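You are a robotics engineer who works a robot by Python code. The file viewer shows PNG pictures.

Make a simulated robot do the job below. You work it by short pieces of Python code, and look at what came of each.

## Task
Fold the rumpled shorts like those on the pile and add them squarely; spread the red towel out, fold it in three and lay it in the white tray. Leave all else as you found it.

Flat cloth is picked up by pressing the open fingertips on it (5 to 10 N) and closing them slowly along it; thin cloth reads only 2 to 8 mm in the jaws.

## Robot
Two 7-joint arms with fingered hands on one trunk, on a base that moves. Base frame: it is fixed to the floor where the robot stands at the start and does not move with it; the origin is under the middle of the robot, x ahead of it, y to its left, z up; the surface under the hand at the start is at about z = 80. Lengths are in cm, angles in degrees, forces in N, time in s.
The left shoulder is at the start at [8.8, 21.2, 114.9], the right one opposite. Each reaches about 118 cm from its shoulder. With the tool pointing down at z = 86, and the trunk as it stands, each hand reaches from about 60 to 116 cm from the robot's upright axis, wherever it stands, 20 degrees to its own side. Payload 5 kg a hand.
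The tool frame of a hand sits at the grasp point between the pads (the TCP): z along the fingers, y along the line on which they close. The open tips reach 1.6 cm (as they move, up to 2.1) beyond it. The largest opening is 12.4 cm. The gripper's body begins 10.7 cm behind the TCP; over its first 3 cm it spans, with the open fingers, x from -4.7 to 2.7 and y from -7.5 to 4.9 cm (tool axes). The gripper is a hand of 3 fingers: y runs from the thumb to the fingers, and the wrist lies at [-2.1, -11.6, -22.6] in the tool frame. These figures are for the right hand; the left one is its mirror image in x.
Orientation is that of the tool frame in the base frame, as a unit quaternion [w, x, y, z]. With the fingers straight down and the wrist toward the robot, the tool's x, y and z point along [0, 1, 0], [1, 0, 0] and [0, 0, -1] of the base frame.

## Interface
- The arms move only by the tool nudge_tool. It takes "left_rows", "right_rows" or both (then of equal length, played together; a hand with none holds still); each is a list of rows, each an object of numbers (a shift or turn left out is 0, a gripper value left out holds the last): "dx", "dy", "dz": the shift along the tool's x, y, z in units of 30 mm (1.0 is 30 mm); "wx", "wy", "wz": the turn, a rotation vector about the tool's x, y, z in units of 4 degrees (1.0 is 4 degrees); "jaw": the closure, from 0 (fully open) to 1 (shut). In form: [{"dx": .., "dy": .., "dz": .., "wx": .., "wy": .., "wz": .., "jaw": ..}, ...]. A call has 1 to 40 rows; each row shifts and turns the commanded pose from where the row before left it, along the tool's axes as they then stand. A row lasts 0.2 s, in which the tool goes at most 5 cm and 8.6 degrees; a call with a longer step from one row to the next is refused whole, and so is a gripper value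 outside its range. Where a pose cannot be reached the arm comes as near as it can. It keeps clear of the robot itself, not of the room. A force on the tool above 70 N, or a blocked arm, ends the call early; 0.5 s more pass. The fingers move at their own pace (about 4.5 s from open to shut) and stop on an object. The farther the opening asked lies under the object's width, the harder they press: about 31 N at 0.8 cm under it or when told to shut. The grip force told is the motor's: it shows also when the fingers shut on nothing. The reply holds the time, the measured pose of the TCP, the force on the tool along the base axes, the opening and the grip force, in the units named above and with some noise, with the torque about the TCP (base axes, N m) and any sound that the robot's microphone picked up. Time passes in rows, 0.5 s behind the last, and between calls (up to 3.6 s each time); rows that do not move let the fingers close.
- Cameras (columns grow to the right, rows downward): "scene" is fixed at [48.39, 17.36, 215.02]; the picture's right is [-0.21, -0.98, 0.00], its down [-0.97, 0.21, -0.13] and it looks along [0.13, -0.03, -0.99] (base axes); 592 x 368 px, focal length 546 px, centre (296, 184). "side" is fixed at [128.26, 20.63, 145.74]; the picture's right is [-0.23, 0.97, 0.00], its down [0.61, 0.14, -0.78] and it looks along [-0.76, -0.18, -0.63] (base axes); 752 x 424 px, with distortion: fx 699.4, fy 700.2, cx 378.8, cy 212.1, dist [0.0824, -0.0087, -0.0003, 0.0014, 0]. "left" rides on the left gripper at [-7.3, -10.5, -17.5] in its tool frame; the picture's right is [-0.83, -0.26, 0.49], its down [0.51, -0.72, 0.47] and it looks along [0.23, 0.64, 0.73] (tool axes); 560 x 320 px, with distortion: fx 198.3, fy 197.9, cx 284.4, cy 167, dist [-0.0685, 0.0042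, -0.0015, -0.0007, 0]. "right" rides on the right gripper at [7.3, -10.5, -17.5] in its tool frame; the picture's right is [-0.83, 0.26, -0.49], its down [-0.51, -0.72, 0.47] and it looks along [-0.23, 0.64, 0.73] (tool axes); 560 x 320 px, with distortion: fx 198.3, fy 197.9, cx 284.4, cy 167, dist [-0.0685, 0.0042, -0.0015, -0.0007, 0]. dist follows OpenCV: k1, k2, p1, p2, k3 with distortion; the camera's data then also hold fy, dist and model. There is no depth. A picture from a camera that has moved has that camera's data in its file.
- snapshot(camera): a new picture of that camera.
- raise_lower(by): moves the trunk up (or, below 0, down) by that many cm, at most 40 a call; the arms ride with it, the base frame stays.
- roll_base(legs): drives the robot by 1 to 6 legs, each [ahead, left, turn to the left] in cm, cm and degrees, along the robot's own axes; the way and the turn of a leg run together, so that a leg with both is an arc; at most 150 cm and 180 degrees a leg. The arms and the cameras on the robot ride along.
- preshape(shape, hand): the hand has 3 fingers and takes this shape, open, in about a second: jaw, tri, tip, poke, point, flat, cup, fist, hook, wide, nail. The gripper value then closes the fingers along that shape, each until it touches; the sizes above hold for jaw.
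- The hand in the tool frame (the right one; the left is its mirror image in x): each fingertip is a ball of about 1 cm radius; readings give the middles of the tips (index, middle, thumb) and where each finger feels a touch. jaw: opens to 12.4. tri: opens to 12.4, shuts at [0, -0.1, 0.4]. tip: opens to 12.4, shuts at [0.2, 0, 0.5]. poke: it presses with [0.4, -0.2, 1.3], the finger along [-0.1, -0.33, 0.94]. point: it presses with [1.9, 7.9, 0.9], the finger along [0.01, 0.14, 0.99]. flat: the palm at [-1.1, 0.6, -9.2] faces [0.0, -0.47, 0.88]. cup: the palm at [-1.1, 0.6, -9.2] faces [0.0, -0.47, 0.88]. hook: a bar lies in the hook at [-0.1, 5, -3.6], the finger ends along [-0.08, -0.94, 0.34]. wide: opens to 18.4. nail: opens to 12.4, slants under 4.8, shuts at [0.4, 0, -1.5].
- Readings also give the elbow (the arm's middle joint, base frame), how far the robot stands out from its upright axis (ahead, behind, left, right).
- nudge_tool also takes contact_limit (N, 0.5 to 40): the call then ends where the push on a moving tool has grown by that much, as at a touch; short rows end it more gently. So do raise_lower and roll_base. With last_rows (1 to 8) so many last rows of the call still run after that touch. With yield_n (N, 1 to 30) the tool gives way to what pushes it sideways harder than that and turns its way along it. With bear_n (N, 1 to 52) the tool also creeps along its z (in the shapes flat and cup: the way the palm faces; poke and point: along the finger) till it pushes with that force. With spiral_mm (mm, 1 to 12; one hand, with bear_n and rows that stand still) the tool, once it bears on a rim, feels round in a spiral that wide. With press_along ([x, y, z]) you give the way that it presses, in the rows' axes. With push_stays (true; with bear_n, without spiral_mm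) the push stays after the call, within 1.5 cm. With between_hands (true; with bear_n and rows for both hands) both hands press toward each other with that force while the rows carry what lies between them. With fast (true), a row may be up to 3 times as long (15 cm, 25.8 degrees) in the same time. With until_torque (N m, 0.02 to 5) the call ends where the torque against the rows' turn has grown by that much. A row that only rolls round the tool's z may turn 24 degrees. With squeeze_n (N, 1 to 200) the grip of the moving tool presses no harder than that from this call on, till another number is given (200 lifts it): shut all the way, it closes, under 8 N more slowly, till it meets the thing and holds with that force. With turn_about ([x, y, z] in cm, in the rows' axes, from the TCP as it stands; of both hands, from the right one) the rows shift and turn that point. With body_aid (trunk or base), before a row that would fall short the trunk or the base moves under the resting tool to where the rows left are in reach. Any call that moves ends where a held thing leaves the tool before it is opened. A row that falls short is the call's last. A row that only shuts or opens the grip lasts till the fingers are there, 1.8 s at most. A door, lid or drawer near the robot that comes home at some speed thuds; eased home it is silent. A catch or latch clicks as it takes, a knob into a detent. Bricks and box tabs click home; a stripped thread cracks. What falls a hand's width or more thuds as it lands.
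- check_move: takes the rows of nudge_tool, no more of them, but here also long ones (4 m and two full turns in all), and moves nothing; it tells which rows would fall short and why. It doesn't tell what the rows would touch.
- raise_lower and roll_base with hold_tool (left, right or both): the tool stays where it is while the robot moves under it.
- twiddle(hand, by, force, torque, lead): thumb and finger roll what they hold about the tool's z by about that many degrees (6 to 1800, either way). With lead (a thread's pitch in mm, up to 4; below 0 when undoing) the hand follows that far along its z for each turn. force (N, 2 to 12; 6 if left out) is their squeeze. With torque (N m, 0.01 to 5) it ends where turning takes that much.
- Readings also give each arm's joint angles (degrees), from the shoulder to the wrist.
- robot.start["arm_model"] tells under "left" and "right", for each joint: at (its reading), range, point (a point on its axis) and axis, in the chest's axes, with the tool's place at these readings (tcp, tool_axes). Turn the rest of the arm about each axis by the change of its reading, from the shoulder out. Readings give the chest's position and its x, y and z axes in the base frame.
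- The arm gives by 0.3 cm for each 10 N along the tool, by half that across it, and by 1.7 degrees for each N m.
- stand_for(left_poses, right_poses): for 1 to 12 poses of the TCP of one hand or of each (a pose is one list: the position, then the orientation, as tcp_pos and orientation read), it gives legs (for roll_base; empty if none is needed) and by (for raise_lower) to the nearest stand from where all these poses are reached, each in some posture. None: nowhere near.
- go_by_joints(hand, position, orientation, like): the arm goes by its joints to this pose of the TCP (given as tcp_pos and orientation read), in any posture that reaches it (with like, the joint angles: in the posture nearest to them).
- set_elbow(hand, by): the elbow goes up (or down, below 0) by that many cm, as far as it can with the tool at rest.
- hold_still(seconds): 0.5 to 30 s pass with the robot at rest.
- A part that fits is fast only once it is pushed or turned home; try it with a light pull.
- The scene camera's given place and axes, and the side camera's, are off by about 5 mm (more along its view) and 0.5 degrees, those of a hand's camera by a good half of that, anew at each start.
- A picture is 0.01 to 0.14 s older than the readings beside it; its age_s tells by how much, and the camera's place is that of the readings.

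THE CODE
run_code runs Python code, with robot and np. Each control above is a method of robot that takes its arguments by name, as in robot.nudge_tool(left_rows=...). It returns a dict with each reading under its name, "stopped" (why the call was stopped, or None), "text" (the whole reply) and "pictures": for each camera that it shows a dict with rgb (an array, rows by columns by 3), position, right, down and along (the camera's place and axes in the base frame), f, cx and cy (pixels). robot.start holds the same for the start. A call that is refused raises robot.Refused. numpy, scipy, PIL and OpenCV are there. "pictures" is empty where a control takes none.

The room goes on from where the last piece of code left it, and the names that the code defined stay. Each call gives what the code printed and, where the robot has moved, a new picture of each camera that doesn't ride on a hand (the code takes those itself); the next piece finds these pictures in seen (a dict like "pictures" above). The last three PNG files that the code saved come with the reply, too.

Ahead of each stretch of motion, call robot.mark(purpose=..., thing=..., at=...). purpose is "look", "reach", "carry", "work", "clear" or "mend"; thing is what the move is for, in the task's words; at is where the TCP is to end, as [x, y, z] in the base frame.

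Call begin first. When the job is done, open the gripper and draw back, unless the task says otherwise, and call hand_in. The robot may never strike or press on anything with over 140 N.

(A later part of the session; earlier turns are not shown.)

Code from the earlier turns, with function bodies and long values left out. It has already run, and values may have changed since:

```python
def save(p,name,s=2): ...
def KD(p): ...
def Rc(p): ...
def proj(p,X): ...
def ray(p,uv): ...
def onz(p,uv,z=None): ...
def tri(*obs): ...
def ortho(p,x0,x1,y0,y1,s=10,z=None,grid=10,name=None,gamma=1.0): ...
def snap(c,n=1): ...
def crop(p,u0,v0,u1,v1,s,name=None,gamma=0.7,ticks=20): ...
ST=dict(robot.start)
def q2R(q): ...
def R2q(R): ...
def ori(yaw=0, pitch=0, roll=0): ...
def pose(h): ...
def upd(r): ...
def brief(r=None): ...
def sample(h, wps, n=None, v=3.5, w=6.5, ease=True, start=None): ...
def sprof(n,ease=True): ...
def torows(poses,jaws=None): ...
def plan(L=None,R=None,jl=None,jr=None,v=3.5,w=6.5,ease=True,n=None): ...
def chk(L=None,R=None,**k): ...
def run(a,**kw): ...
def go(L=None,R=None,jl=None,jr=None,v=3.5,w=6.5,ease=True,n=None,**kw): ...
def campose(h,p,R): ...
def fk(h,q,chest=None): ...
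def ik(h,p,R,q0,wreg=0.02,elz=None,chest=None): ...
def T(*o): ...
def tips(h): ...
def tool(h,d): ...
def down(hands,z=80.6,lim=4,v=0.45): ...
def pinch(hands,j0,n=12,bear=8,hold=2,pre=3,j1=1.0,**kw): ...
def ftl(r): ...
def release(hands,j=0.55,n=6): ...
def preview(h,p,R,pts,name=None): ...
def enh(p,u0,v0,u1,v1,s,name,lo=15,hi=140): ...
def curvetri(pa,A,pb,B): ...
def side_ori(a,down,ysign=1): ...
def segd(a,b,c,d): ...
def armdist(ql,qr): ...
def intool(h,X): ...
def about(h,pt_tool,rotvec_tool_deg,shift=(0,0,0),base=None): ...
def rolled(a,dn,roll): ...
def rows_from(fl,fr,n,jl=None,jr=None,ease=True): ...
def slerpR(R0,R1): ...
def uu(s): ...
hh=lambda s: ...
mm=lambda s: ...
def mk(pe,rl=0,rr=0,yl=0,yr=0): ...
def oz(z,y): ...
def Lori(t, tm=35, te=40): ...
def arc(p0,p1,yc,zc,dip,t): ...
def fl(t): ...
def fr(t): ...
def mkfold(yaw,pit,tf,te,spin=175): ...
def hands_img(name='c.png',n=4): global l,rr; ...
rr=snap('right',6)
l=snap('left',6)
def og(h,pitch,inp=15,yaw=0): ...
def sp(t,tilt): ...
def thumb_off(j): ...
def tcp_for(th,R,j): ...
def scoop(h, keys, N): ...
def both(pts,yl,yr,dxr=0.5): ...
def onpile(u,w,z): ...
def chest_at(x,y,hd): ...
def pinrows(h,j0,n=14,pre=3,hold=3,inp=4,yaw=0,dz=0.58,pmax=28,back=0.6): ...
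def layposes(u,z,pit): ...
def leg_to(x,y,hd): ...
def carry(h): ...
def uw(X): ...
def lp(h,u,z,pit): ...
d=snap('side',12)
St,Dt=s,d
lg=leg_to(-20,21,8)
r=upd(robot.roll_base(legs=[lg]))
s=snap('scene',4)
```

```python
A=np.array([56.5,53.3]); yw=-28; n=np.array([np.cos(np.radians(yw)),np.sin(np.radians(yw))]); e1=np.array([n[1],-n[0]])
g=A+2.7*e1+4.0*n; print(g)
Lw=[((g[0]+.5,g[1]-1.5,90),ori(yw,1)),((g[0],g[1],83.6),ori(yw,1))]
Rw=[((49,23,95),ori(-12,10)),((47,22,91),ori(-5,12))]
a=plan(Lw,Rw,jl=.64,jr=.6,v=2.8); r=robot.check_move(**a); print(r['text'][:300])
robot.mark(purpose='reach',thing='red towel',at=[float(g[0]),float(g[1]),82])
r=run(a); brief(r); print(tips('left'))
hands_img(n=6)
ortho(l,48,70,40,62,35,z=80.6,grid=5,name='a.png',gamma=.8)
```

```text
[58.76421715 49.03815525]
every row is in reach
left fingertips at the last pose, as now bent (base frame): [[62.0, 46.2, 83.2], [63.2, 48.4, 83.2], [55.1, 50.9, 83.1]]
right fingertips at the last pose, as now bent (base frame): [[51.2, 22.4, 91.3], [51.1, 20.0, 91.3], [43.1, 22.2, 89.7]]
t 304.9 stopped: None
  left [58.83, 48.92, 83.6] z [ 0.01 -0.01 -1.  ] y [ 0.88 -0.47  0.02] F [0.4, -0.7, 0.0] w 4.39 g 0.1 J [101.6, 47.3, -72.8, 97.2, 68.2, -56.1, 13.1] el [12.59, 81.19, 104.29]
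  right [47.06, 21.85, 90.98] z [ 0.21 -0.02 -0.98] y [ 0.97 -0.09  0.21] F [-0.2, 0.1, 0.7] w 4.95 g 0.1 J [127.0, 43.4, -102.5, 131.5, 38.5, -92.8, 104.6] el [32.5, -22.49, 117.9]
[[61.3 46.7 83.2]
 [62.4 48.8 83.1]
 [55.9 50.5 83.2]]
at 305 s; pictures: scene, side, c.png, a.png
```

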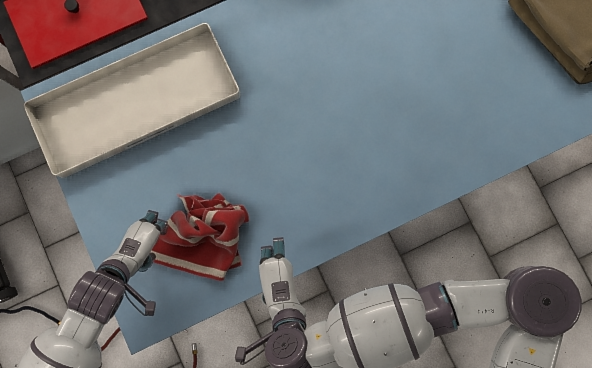

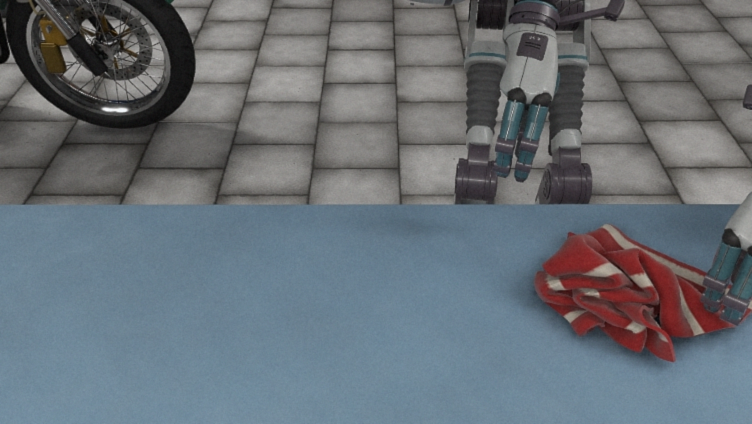

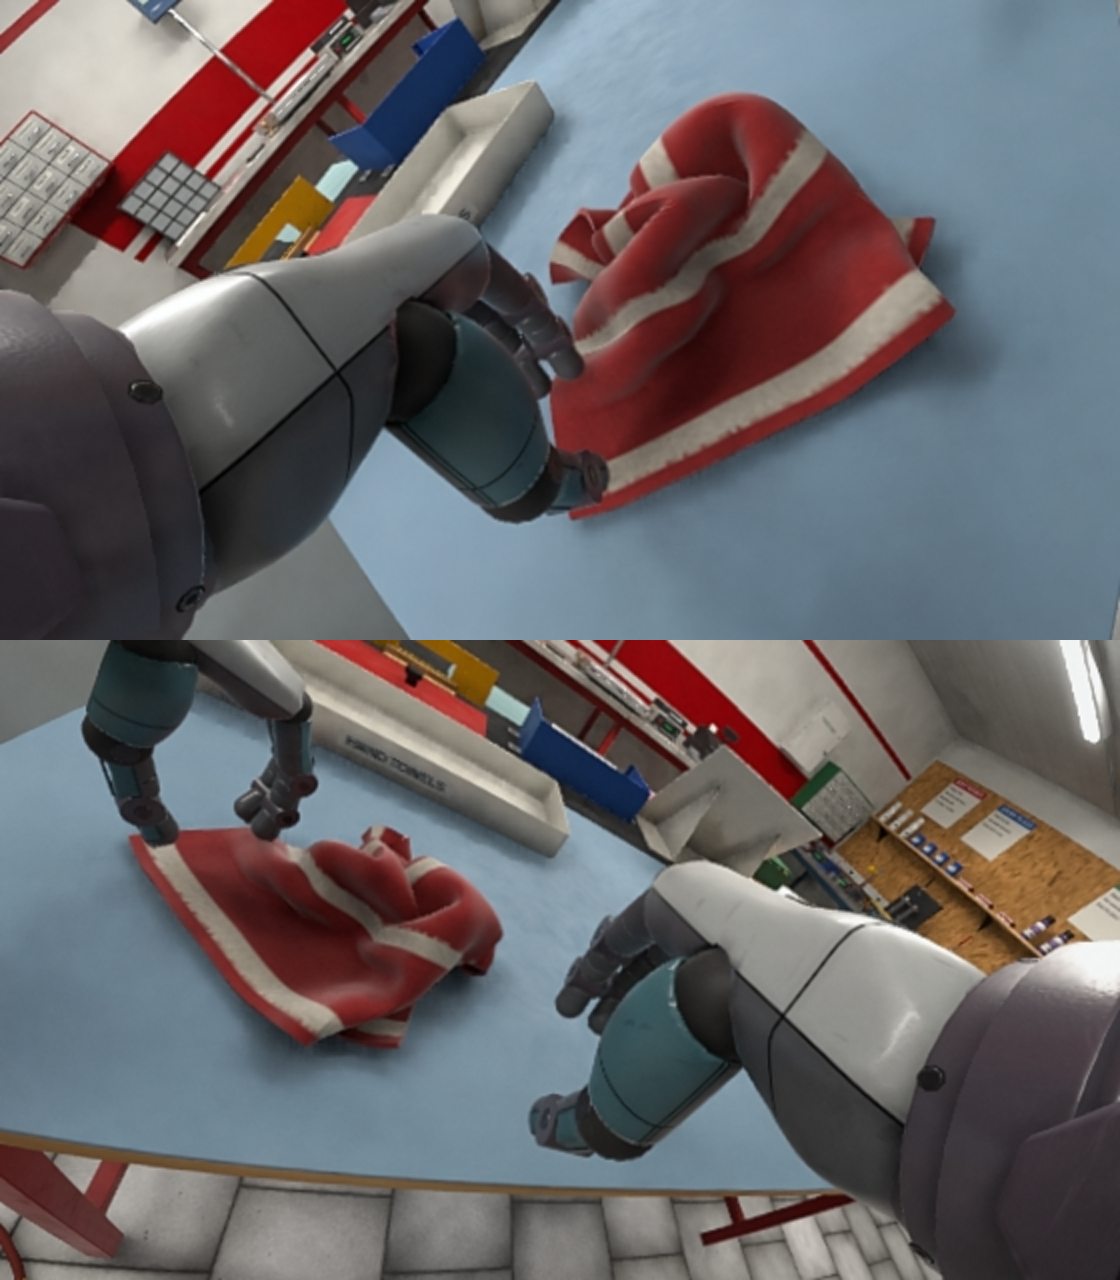

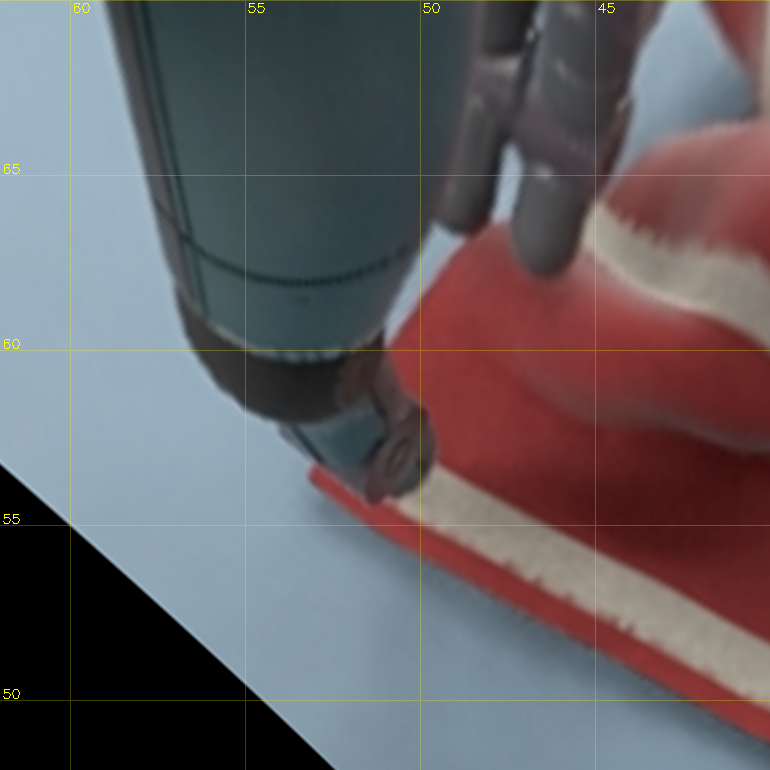

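```python
p=pose('left')[0]; g2=p[:2]+0.5*e1-0.1*n
r=go([((g2[0],g2[1],80.8),None)],None,v=0.45,ease=False,contact_limit=4)
r=pinch(['left'],0.64,n=11,bear=7,pre=2); print(tips('left'))
hands_img(n=4)
```

```text
t 306.7 stopped: stopped in row 7 (left hand): the force on the tool changed by as much as was asked; the commanded pose now lies on the row's line, as far along as the tool got
  left [58.69, 48.63, 81.96] z [ 0.01 -0.01 -1.  ] y [ 0.88 -0.47  0.02] F [0.5, -0.2, 1.7] w 4.3 g 0.1 J [100.2, 47.0, -72.8, 97.0, 66.9, -55.2, 13.3] el [12.5, 81.0, 103.51]
  right [47.04, 21.84, 90.98] z [ 0.21 -0.02 -0.98] y [ 0.97 -0.09  0.21] F [-0.1, 0.1, 0.4] w 4.95 g 0.1 J [126.9, 43.4, -102.5, 131.5, 38.6, -92.8, 104.6] el [32.5, -22.49, 117.9]
t 312.4 stopped: None
  left [58.67, 48.6, 81.79] z [ 0.02 -0.01 -1.  ] y [ 0.88 -0.47  0.02] F [1.4, 0.2, 8.7] w 0.34 g 31.0 J [99.8, 47.0, -72.6, 97.0, 66.6, -54.8, 13.3] el [12.41, 80.98, 103.22]
  right [46.98, 21.82, 91.02] z [ 0.21 -0.02 -0.98] y [ 0.97 -0.09  0.21] F [0.2, 0.3, 0.3] w 4.95 g 0.1 J [126.9, 43.4, -102.5, 131.5, 38.5, -92.8, 104.6] el [32.5, -22.49, 117.9]
left_fingertips: [[-0.87, 1.31, 0.46], [1.55, 0.91, 0.26], [-0.01, -0.64, 0.15]]
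right_fingertips: [[0.86, 3.32, 0.48], [-1.52, 3.53, 0.52], [-0.06, -3.55, 0.33]]
[[59.4 47.2 81.4]
 [60.2 49.5 81.6]
 [58.1 48.9 81.6]]
at 313 s; pictures: scene, side, c.png
```

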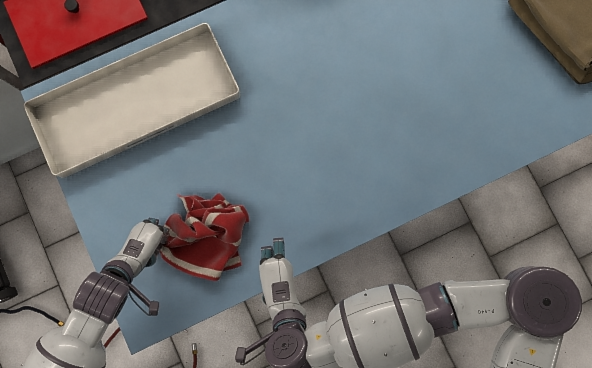

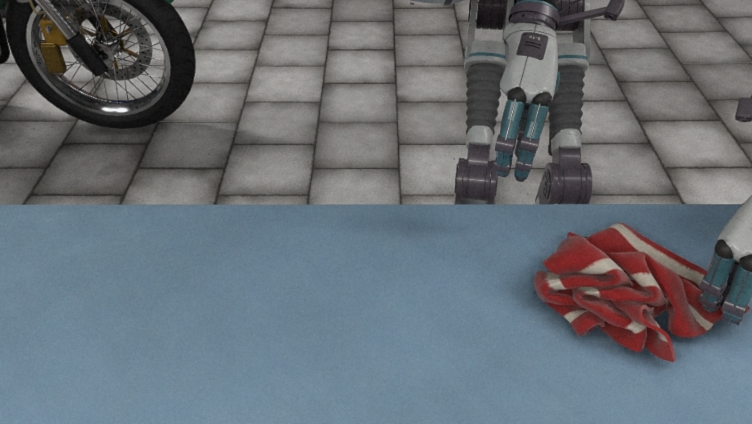

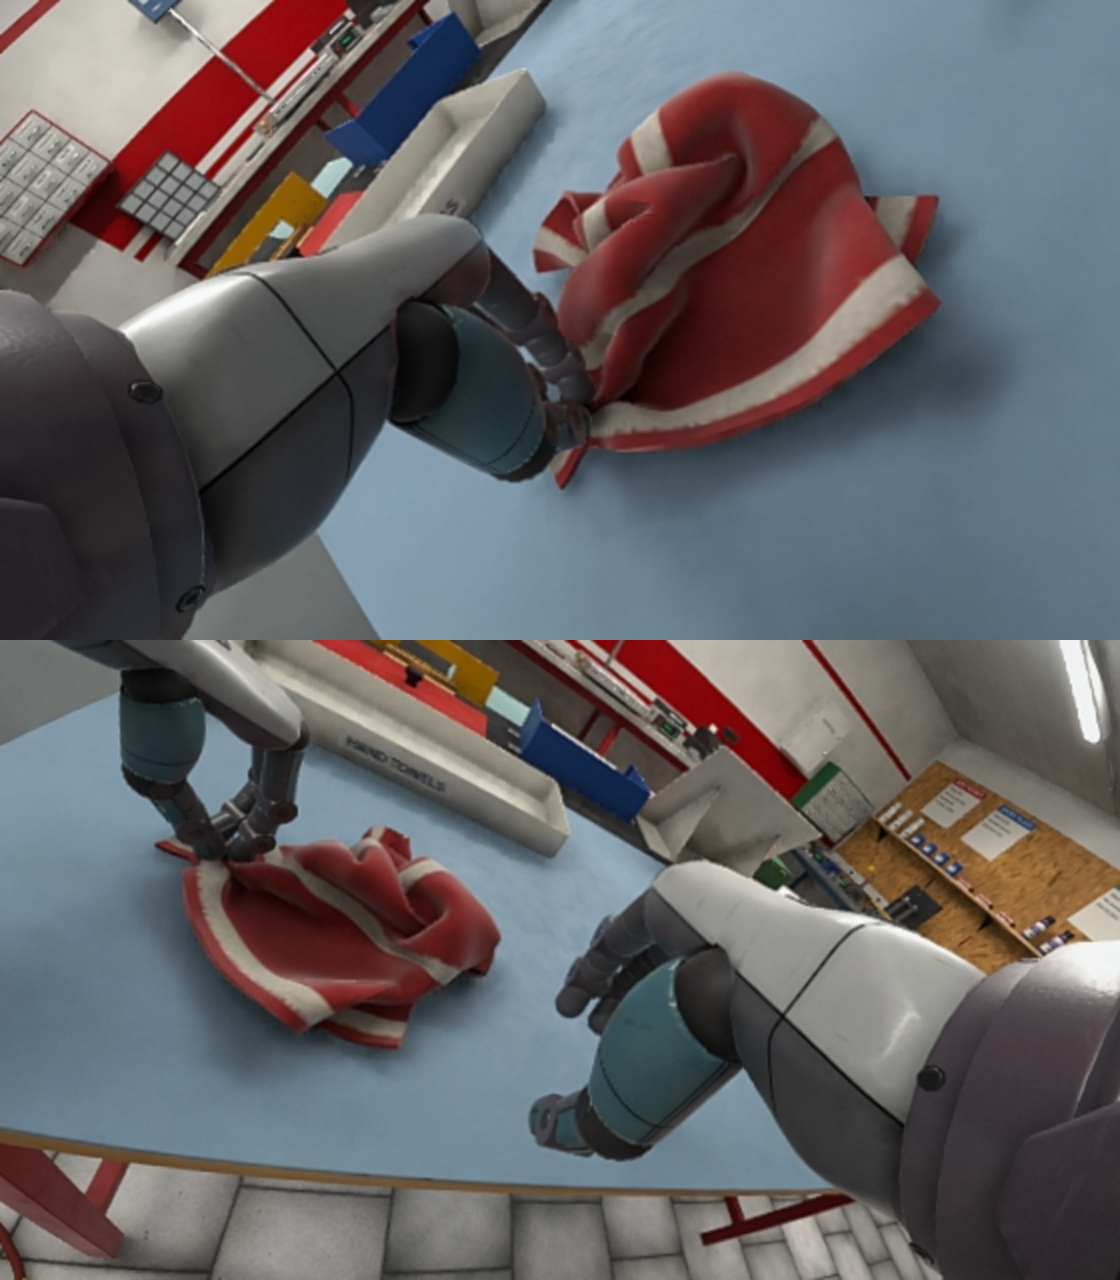

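```python
robot.mark(purpose='work',thing='red towel',at=[59,63,90])
Lw=[((58.7,50,84.5),ori(-26,2)),((59,63,90),ori(-14,5))]
r=chk(Lw,None,v=2.2)
r=go(Lw,None,v=2.2)
hands_img(n=4); s=snap('scene',6); ortho(s,38,80,20,72,20,z=81,grid=5,name='a.png',gamma=.8)
```

```text
every row is in reach
left fingertips at the last pose, as now bent (base frame): [[60.0, 61.8, 89.1], [60.2, 64.4, 89.3], [58.6, 63.1, 89.4]]
t 313.9 stopped: stopped in row 4 (left hand): the held thing left the tool; the commanded pose is now the measured one
  left [58.73, 51.69, 85.52] z [ 0.04 -0.02 -1.  ] y [ 0.91 -0.41  0.04] F [0.1, -0.2, 0.0] w 0.07 g 25.9 J [100.9, 49.8, -70.2, 98.6, 66.9, -56.6, 15.8] el [10.89, 82.5, 104.59]
  right [47.06, 21.86, 90.99] z [ 0.21 -0.02 -0.98] y [ 0.97 -0.09  0.21] F [-0.2, 0.2, 0.3] w 4.95 g 0.1 J [126.9, 43.4, -102.5, 131.5, 38.6, -92.8, 104.6] el [32.5, -22.49, 117.9]
at 314 s; pictures: scene, side, c.png, a.png
```

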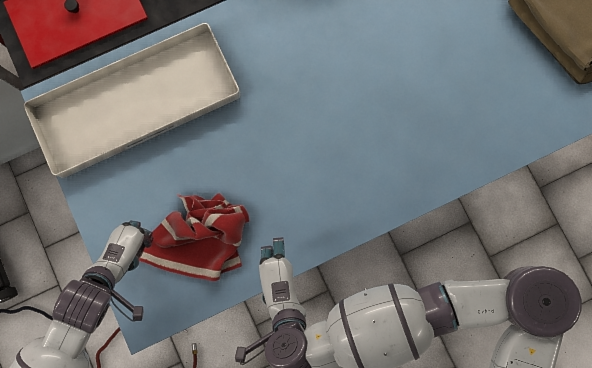

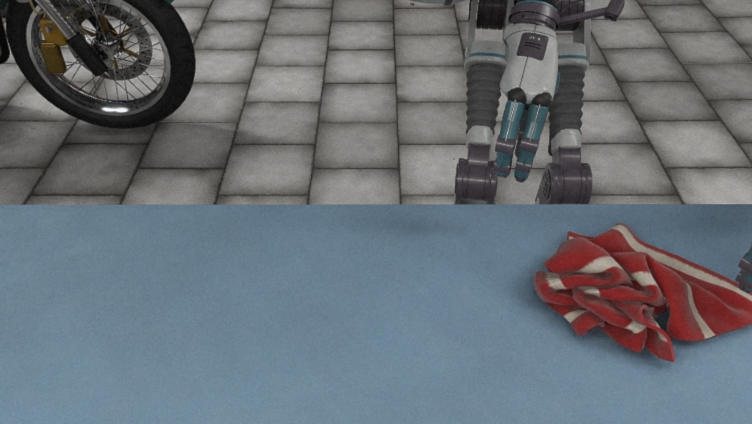

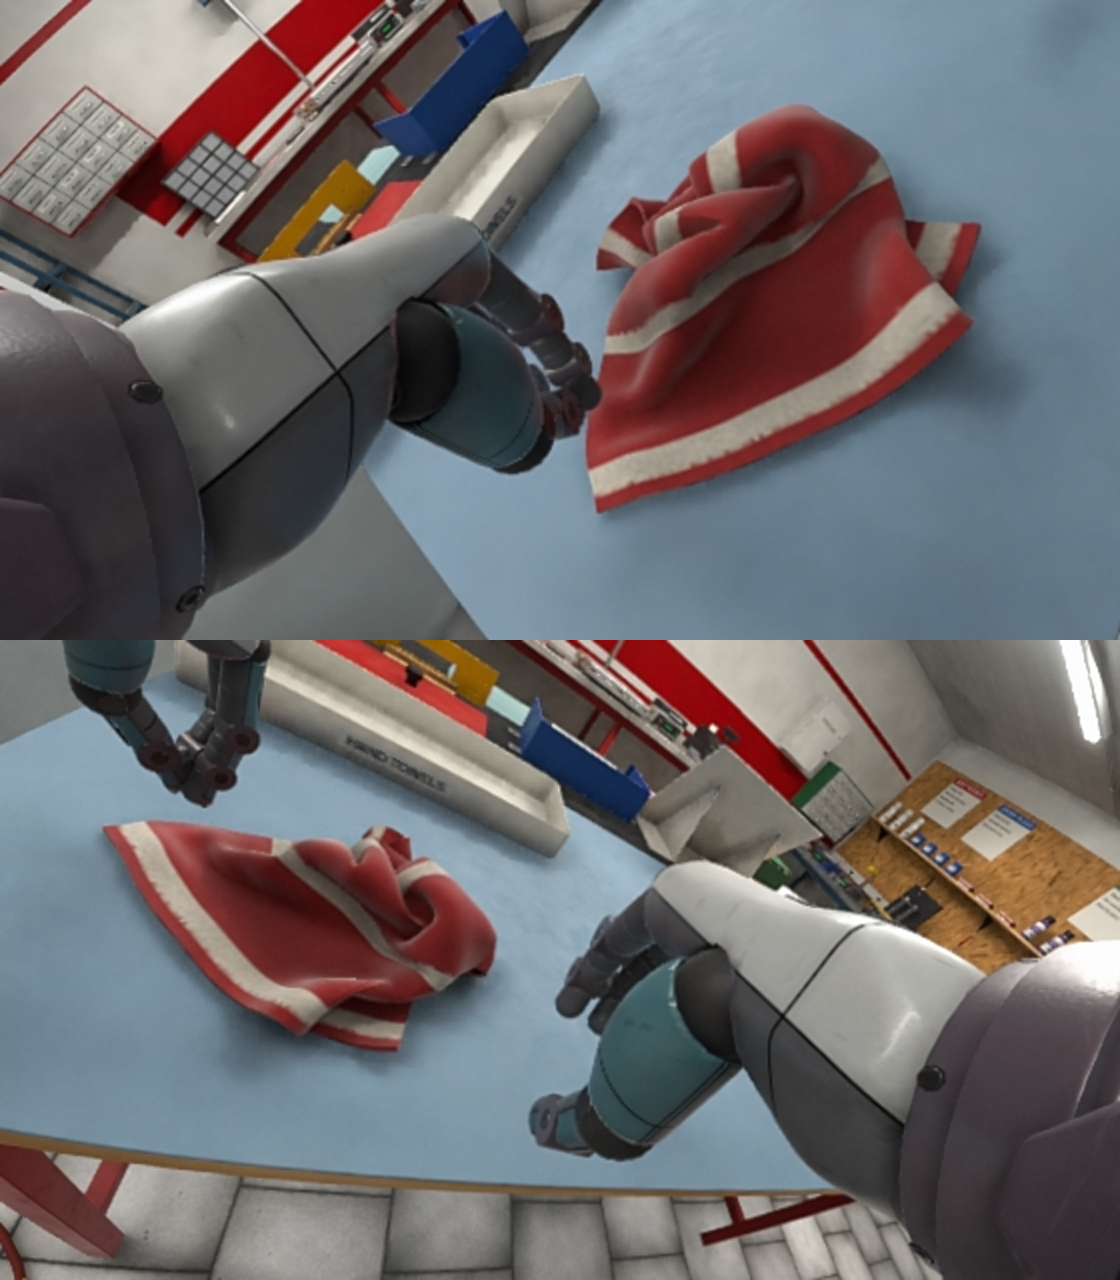

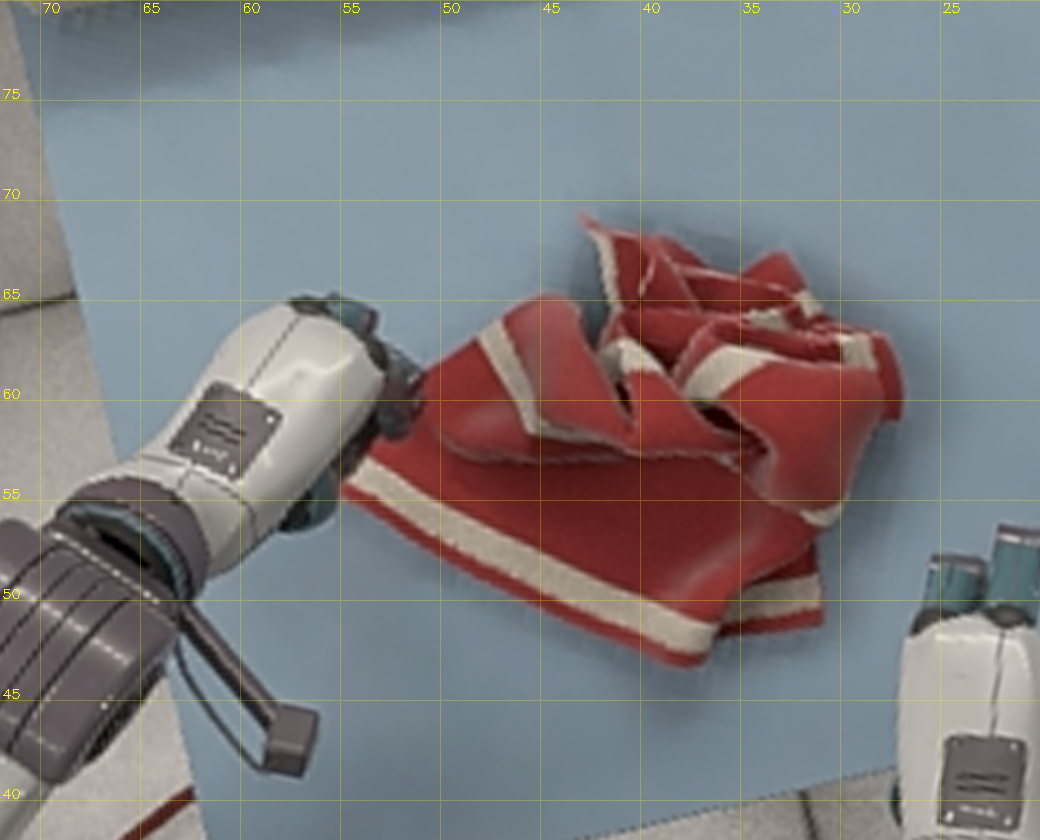

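```python
l=snap('left',10); rr=snap('right',10); d=snap('side',12)
crop(l,285,40,500,265,5,'a.png',gamma=.8); crop(rr,40,80,260,215,6,'b.png',gamma=.8); crop(d,525,215,700,370,8,'c.png',gamma=.75)
Ap=onz(l,(299,256),80.6); print('A',Ap,T((l,(299,256)),(rr,(52,93))))
print('B',T((l,(490,112)),(rr,(199,205))),'pleat',T((l,(486,161)),(rr,(151,196))),'C',T((l,(298,134)),(rr,(183,95))))
```

```text
A [55.92966126 54.73313829 80.6       ] (array([56. , 54.6, 80.8]), array([0.15, 0.15]))
B (array([49.3, 29.9, 81.4]), array([0.04, 0.04])) pleat (array([47.4, 35.6, 81.6]), array([0.3, 0.3])) C (array([69.2, 42.1, 81.9]), array([0.32, 0.32]))
at 314 s; pictures: a.png, b.png, c.png
```

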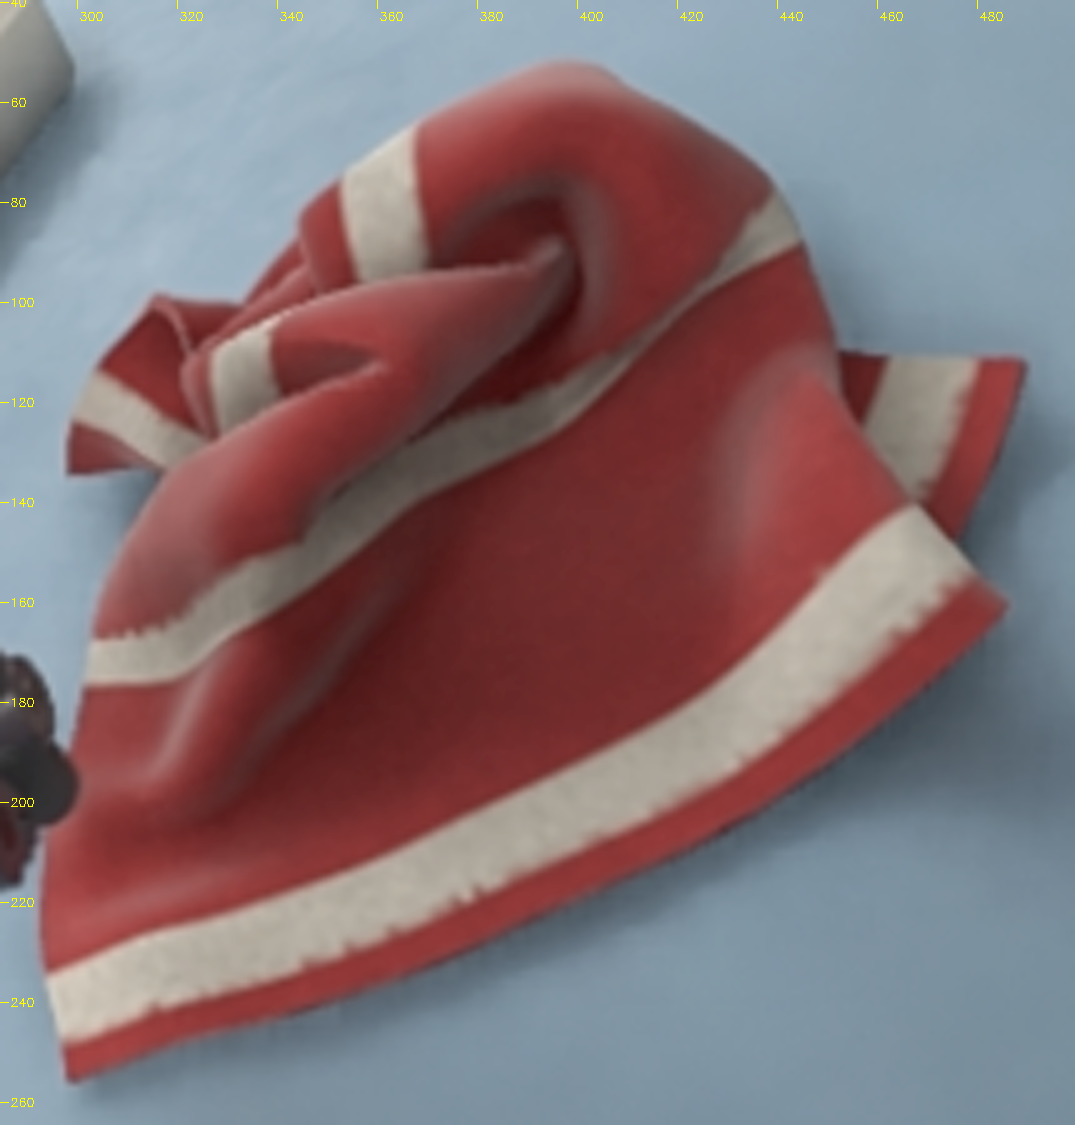

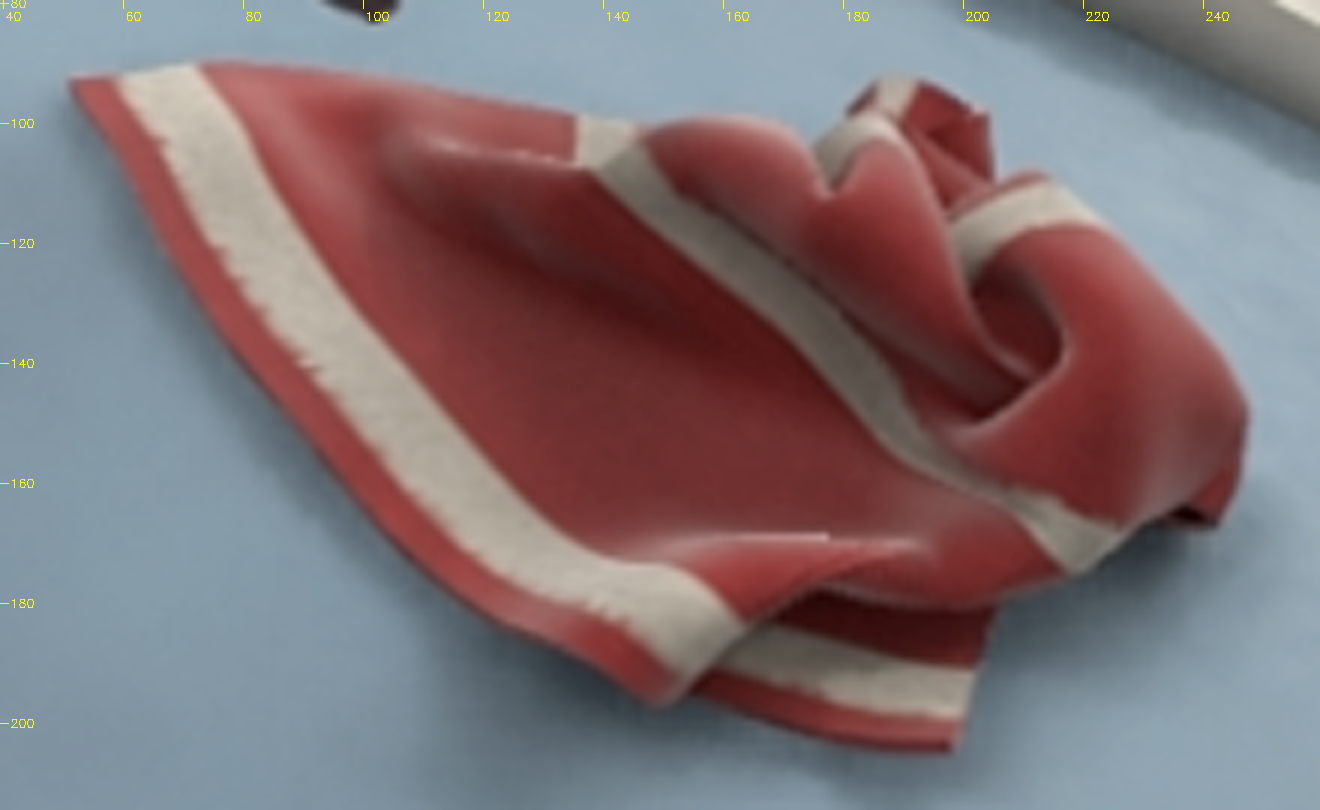

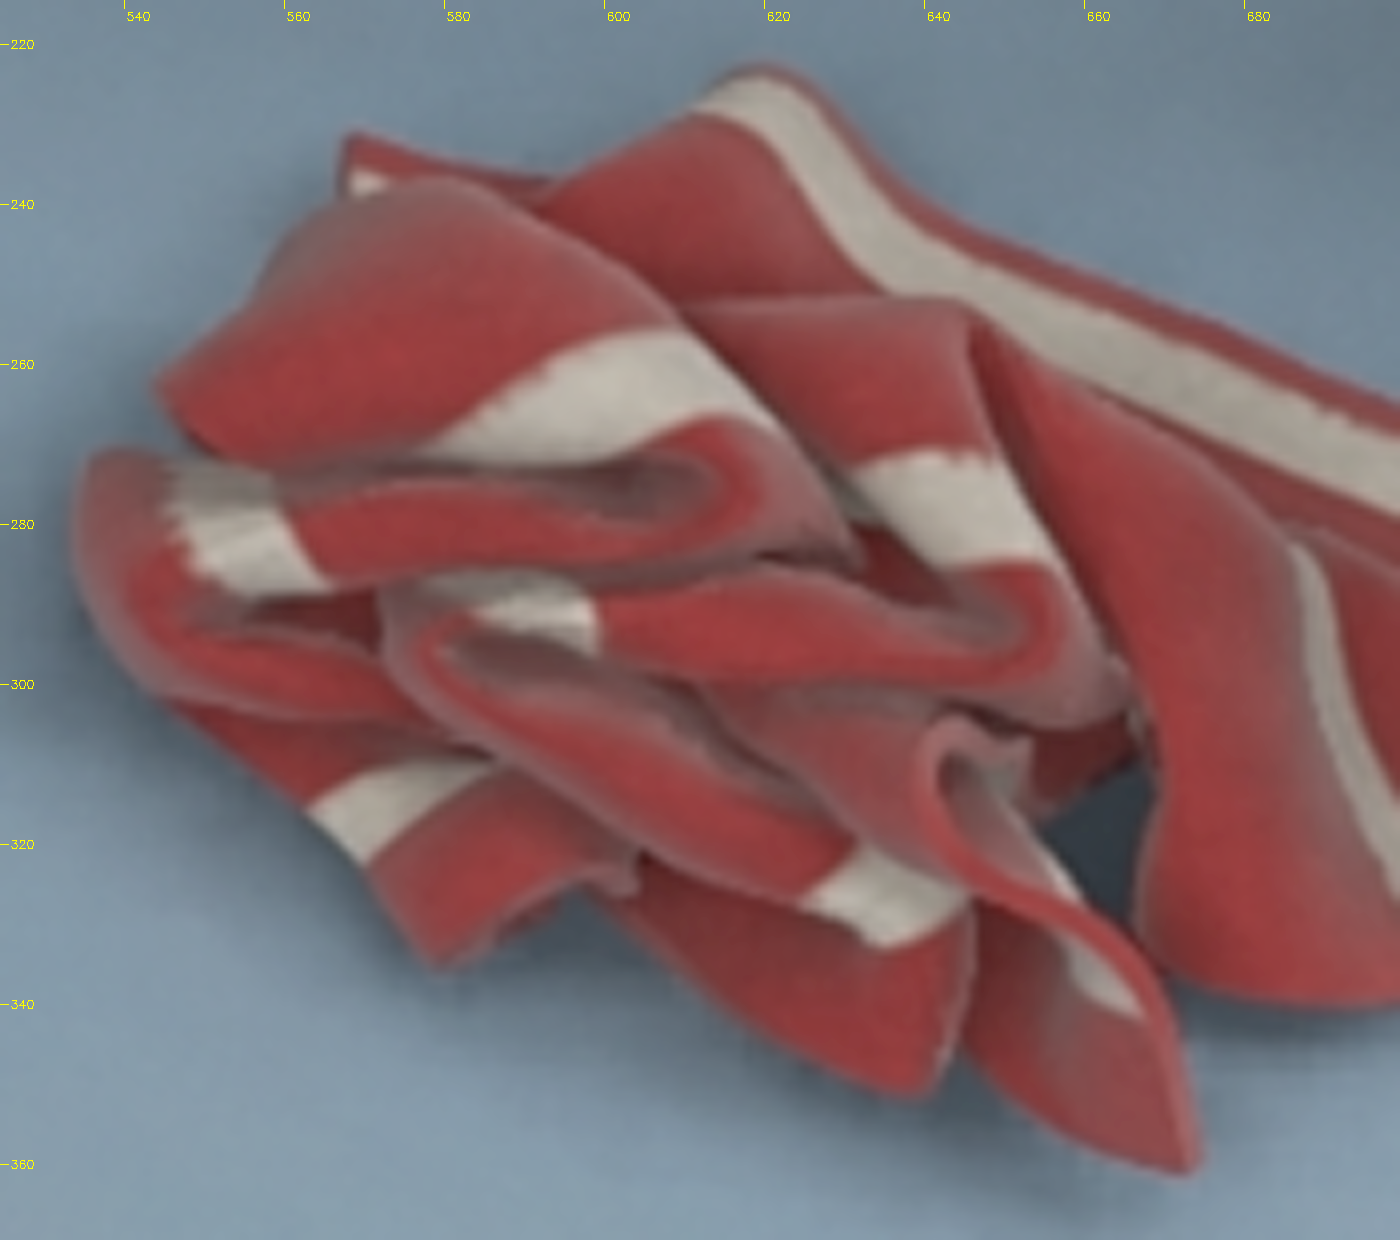

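```python
J=0.42; yw=-30
T0=np.array([55.6,51.7]); R1=ori(yw,18)
p1=tcp_for((T0[0],T0[1],83.3),R1,J); print(p1)
robot.mark(purpose='mend',thing='red towel',at=[float(x) for x in p1.round(1)])
r=go([(p1+[0,0,1.5],R1),(p1,R1)],None,jl=J,n=8)
print(tips('left'))
r=down(['left'],z=p1[2]-2.8)
th=tips('left')[2]; print(th)
T1=np.array([50.8,56.8,th[2]]); ps=[pose('left')]; off=intool('left',th)
for t in sprof(10,True)[1:]:
    R=ori(yw,18-10*t**2); ps.append((th+(T1-th)*t-R@off,R))
r=upd(robot.nudge_tool(left_rows=[{'jaw':J}]*2+torows(ps),bear_n=4)); brief(r); print(tips('left'))
hands_img(n=4); s=snap('scene',6); ortho(s,38,80,20,72,20,z=81,grid=5,name='a.png',gamma=.8)
```

```text
[59.29961071 49.56402876 85.16119625]
t 315.9 stopped: None
  left [59.28, 49.53, 85.18] z [ 0.26 -0.15 -0.95] y [ 0.82 -0.48  0.3 ] F [0.2, -0.1, 0.8] w 7.22 g 0.1 J [93.8, 53.1, -67.0, 102.2, 64.8, -38.7, 10.4] el [7.3, 83.89, 101.9]
  right [47.07, 21.85, 90.98] z [ 0.21 -0.02 -0.98] y [ 0.97 -0.09  0.21] F [-0.1, 0.2, 0.6] w 4.95 g 0.1 J [126.9, 43.4, -102.5, 131.5, 38.6, -92.9, 104.6] el [32.5, -22.49, 117.9]
[[62.8 46.5 86.1]
 [63.8 48.6 86.1]
 [55.6 51.7 83.5]]
t 317.9 stopped: stopped in row 7 (left hand): the force on the tool changed by as much as was asked; the commanded pose now lies on the row's line, as far along as the tool got
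  left [59.27, 49.56, 83.25] z [ 0.26 -0.15 -0.95] y [ 0.83 -0.48  0.3 ] F [0.0, 0.2, 2.8] w 7.36 g 0.1 J [92.3, 52.6, -67.1, 101.3, 63.9, -37.6, 10.0] el [7.2, 83.6, 101.11]
  right [47.02, 21.84, 91.0] z [ 0.21 -0.02 -0.98] y [ 0.97 -0.09  0.21] F [-0.3, 0.1, 0.2] w 4.95 g 0.0 J [126.9, 43.4, -102.5, 131.5, 38.6, -92.8, 104.6] el [32.5, -22.49, 117.9]
[55.6 51.8 81.5]
t 320.8 stopped: None
  left [54.75, 54.34, 82.51] z [ 0.13 -0.08 -0.99] y [ 0.86 -0.49  0.15] F [0.9, -0.6, 3.8] w 7.49 g 0.0 J [93.8, 57.2, -67.8, 103.2, 70.8, -45.8, 6.0] el [4.7, 85.72, 103.21]
  right [47.04, 21.86, 91.0] z [ 0.21 -0.02 -0.98] y [ 0.97 -0.09  0.21] F [-0.2, 0.1, 0.3] w 4.95 g 0.0 J [127.0, 43.4, -102.5, 131.5, 38.6, -92.9, 104.6] el [32.5, -22.49, 117.9]
[[58.3 51.3 82.7]
 [59.3 53.4 82.7]
 [50.6 56.9 81.5]]
at 321 s; pictures: scene, side, c.png, a.png
```

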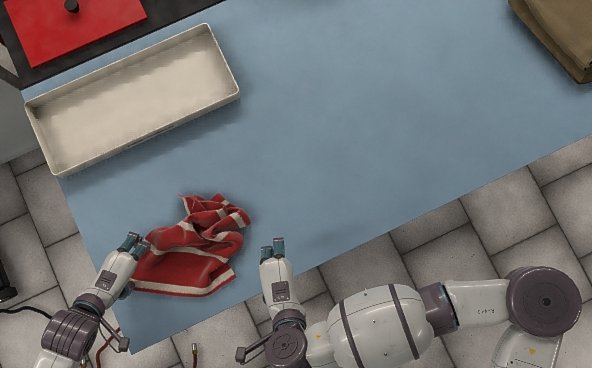

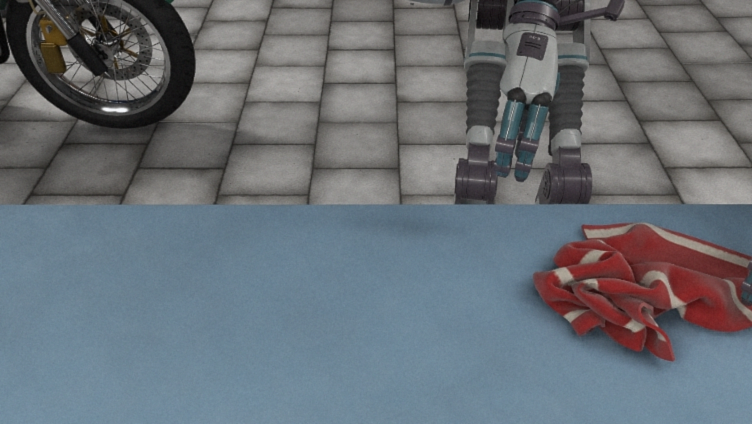

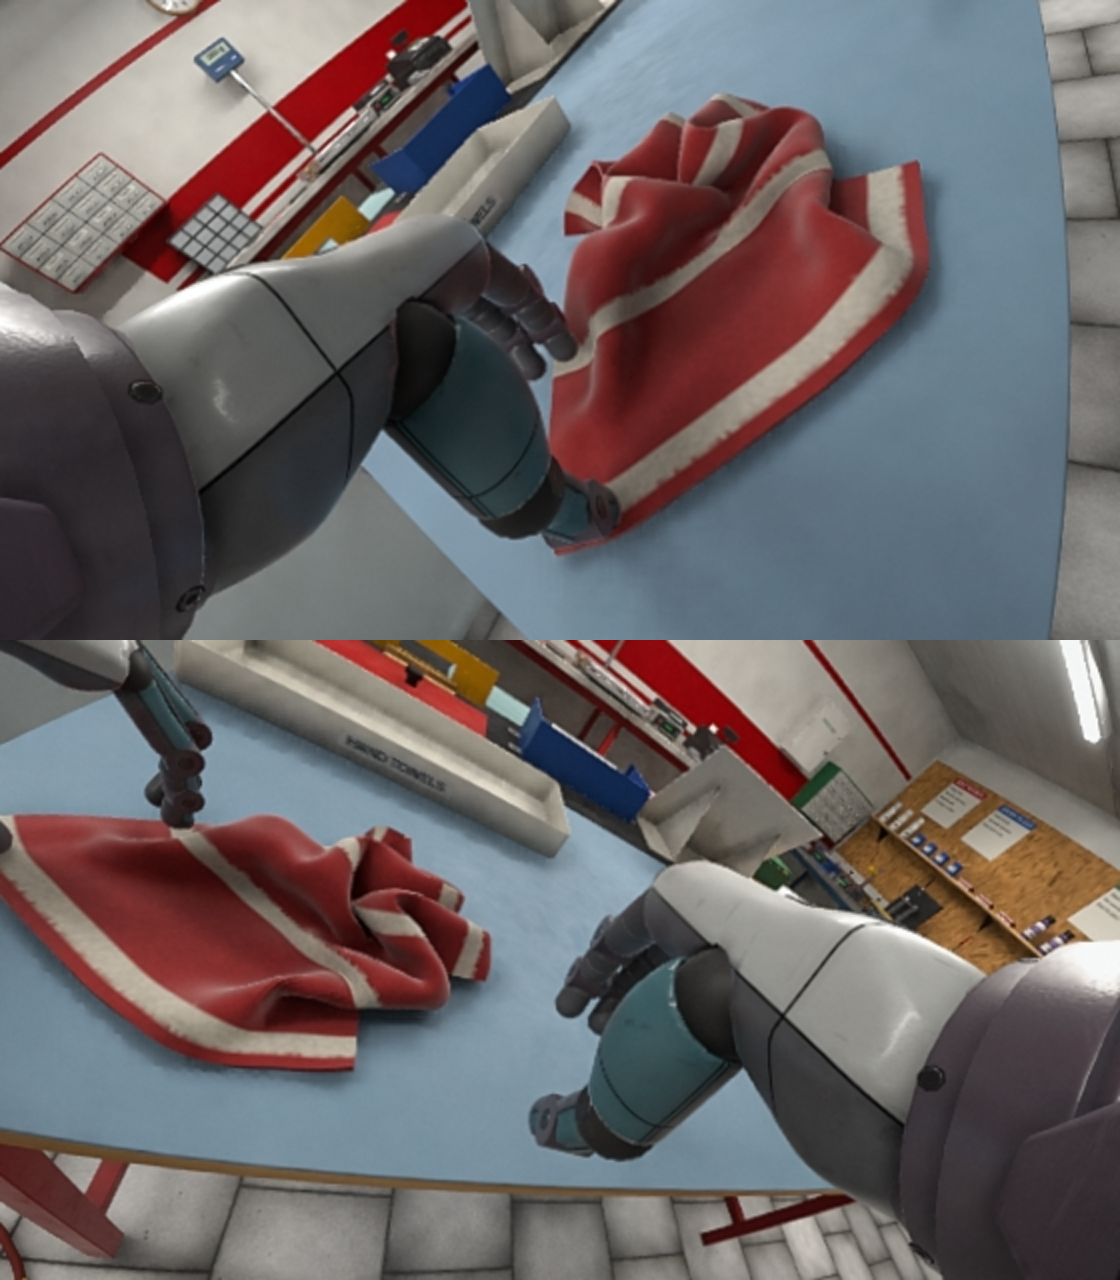

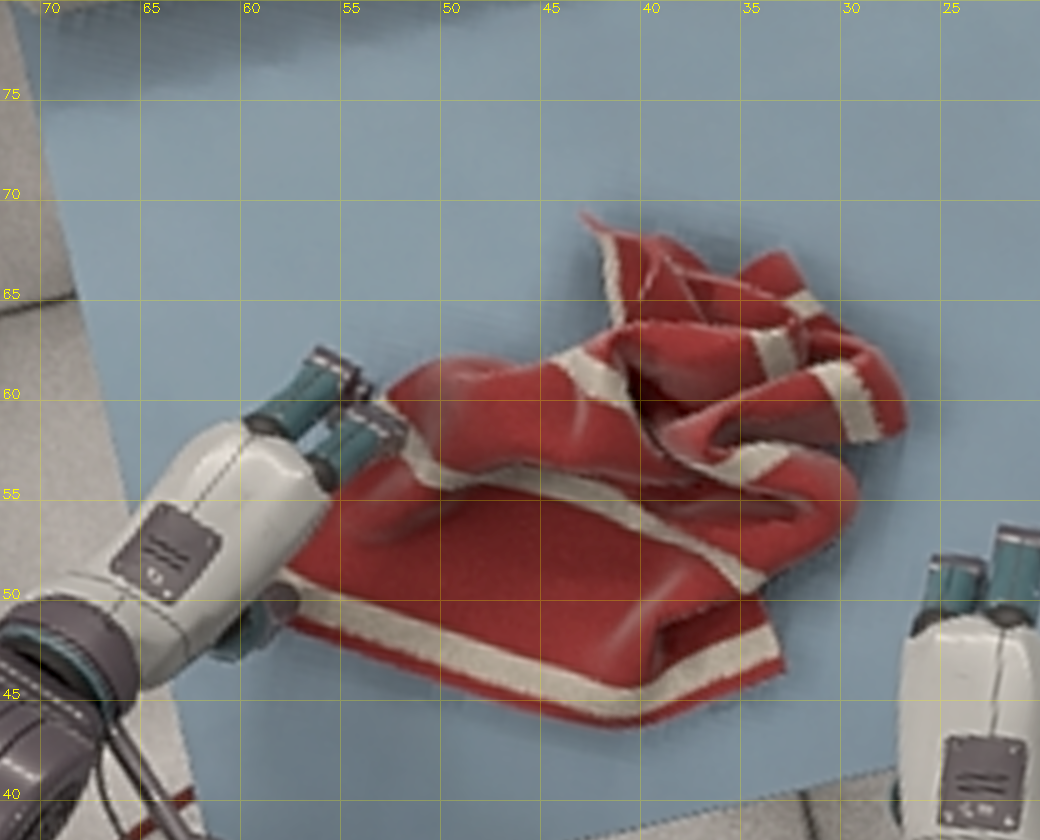

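```python
th=tips('left')[2]; off=intool('left',th); ps=[pose('left')]
for t in sprof(5,True)[1:]:
    R=ori(-30-13*t,8-8.5*t); ps.append((th-R@off,R))
rows=[dict(x,jaw=J) for x in torows(ps)]+[{'jaw':J}]*2+[{'jaw':float(j)} for j in np.linspace(J,1,17)[1:]]+[{'jaw':1.0}]*3
robot.mark(purpose='reach',thing='red towel',at=[54,53.8,81.8])
r=upd(robot.nudge_tool(left_rows=rows,bear_n=8)); brief(r); print(tips('left'))
l=snap('left',6); rr=snap('right',6); s=snap('scene',8); d=snap('side',8)
crop(l,240,60,480,290,4,'a.png',gamma=.8); crop(rr,0,40,260,220,5,'b.png',gamma=.8)
```

```text
t 330.3 stopped: None
  left [54.21, 53.36, 81.75] z [ 0. -0. -1.] y [ 0.73 -0.68  0.  ] F [1.9, 0.1, 9.5] w 0.95 g 31.4 J [97.2, 52.8, -69.0, 97.3, 82.6, -55.7, -12.2] el [8.19, 83.9, 103.48]
  right [47.01, 21.84, 91.02] z [ 0.21 -0.02 -0.98] y [ 0.97 -0.09  0.21] F [-0.4, 0.0, 0.6] w 4.95 g 0.1 J [126.9, 43.4, -102.5, 131.5, 38.5, -92.8, 104.6] el [32.5, -22.49, 117.9]
[[54.5 51.7 81.4]
 [56.2 53.6 81.3]
 [53.5 53.8 81.7]]
at 330 s; pictures: scene, side, a.png, b.png
```

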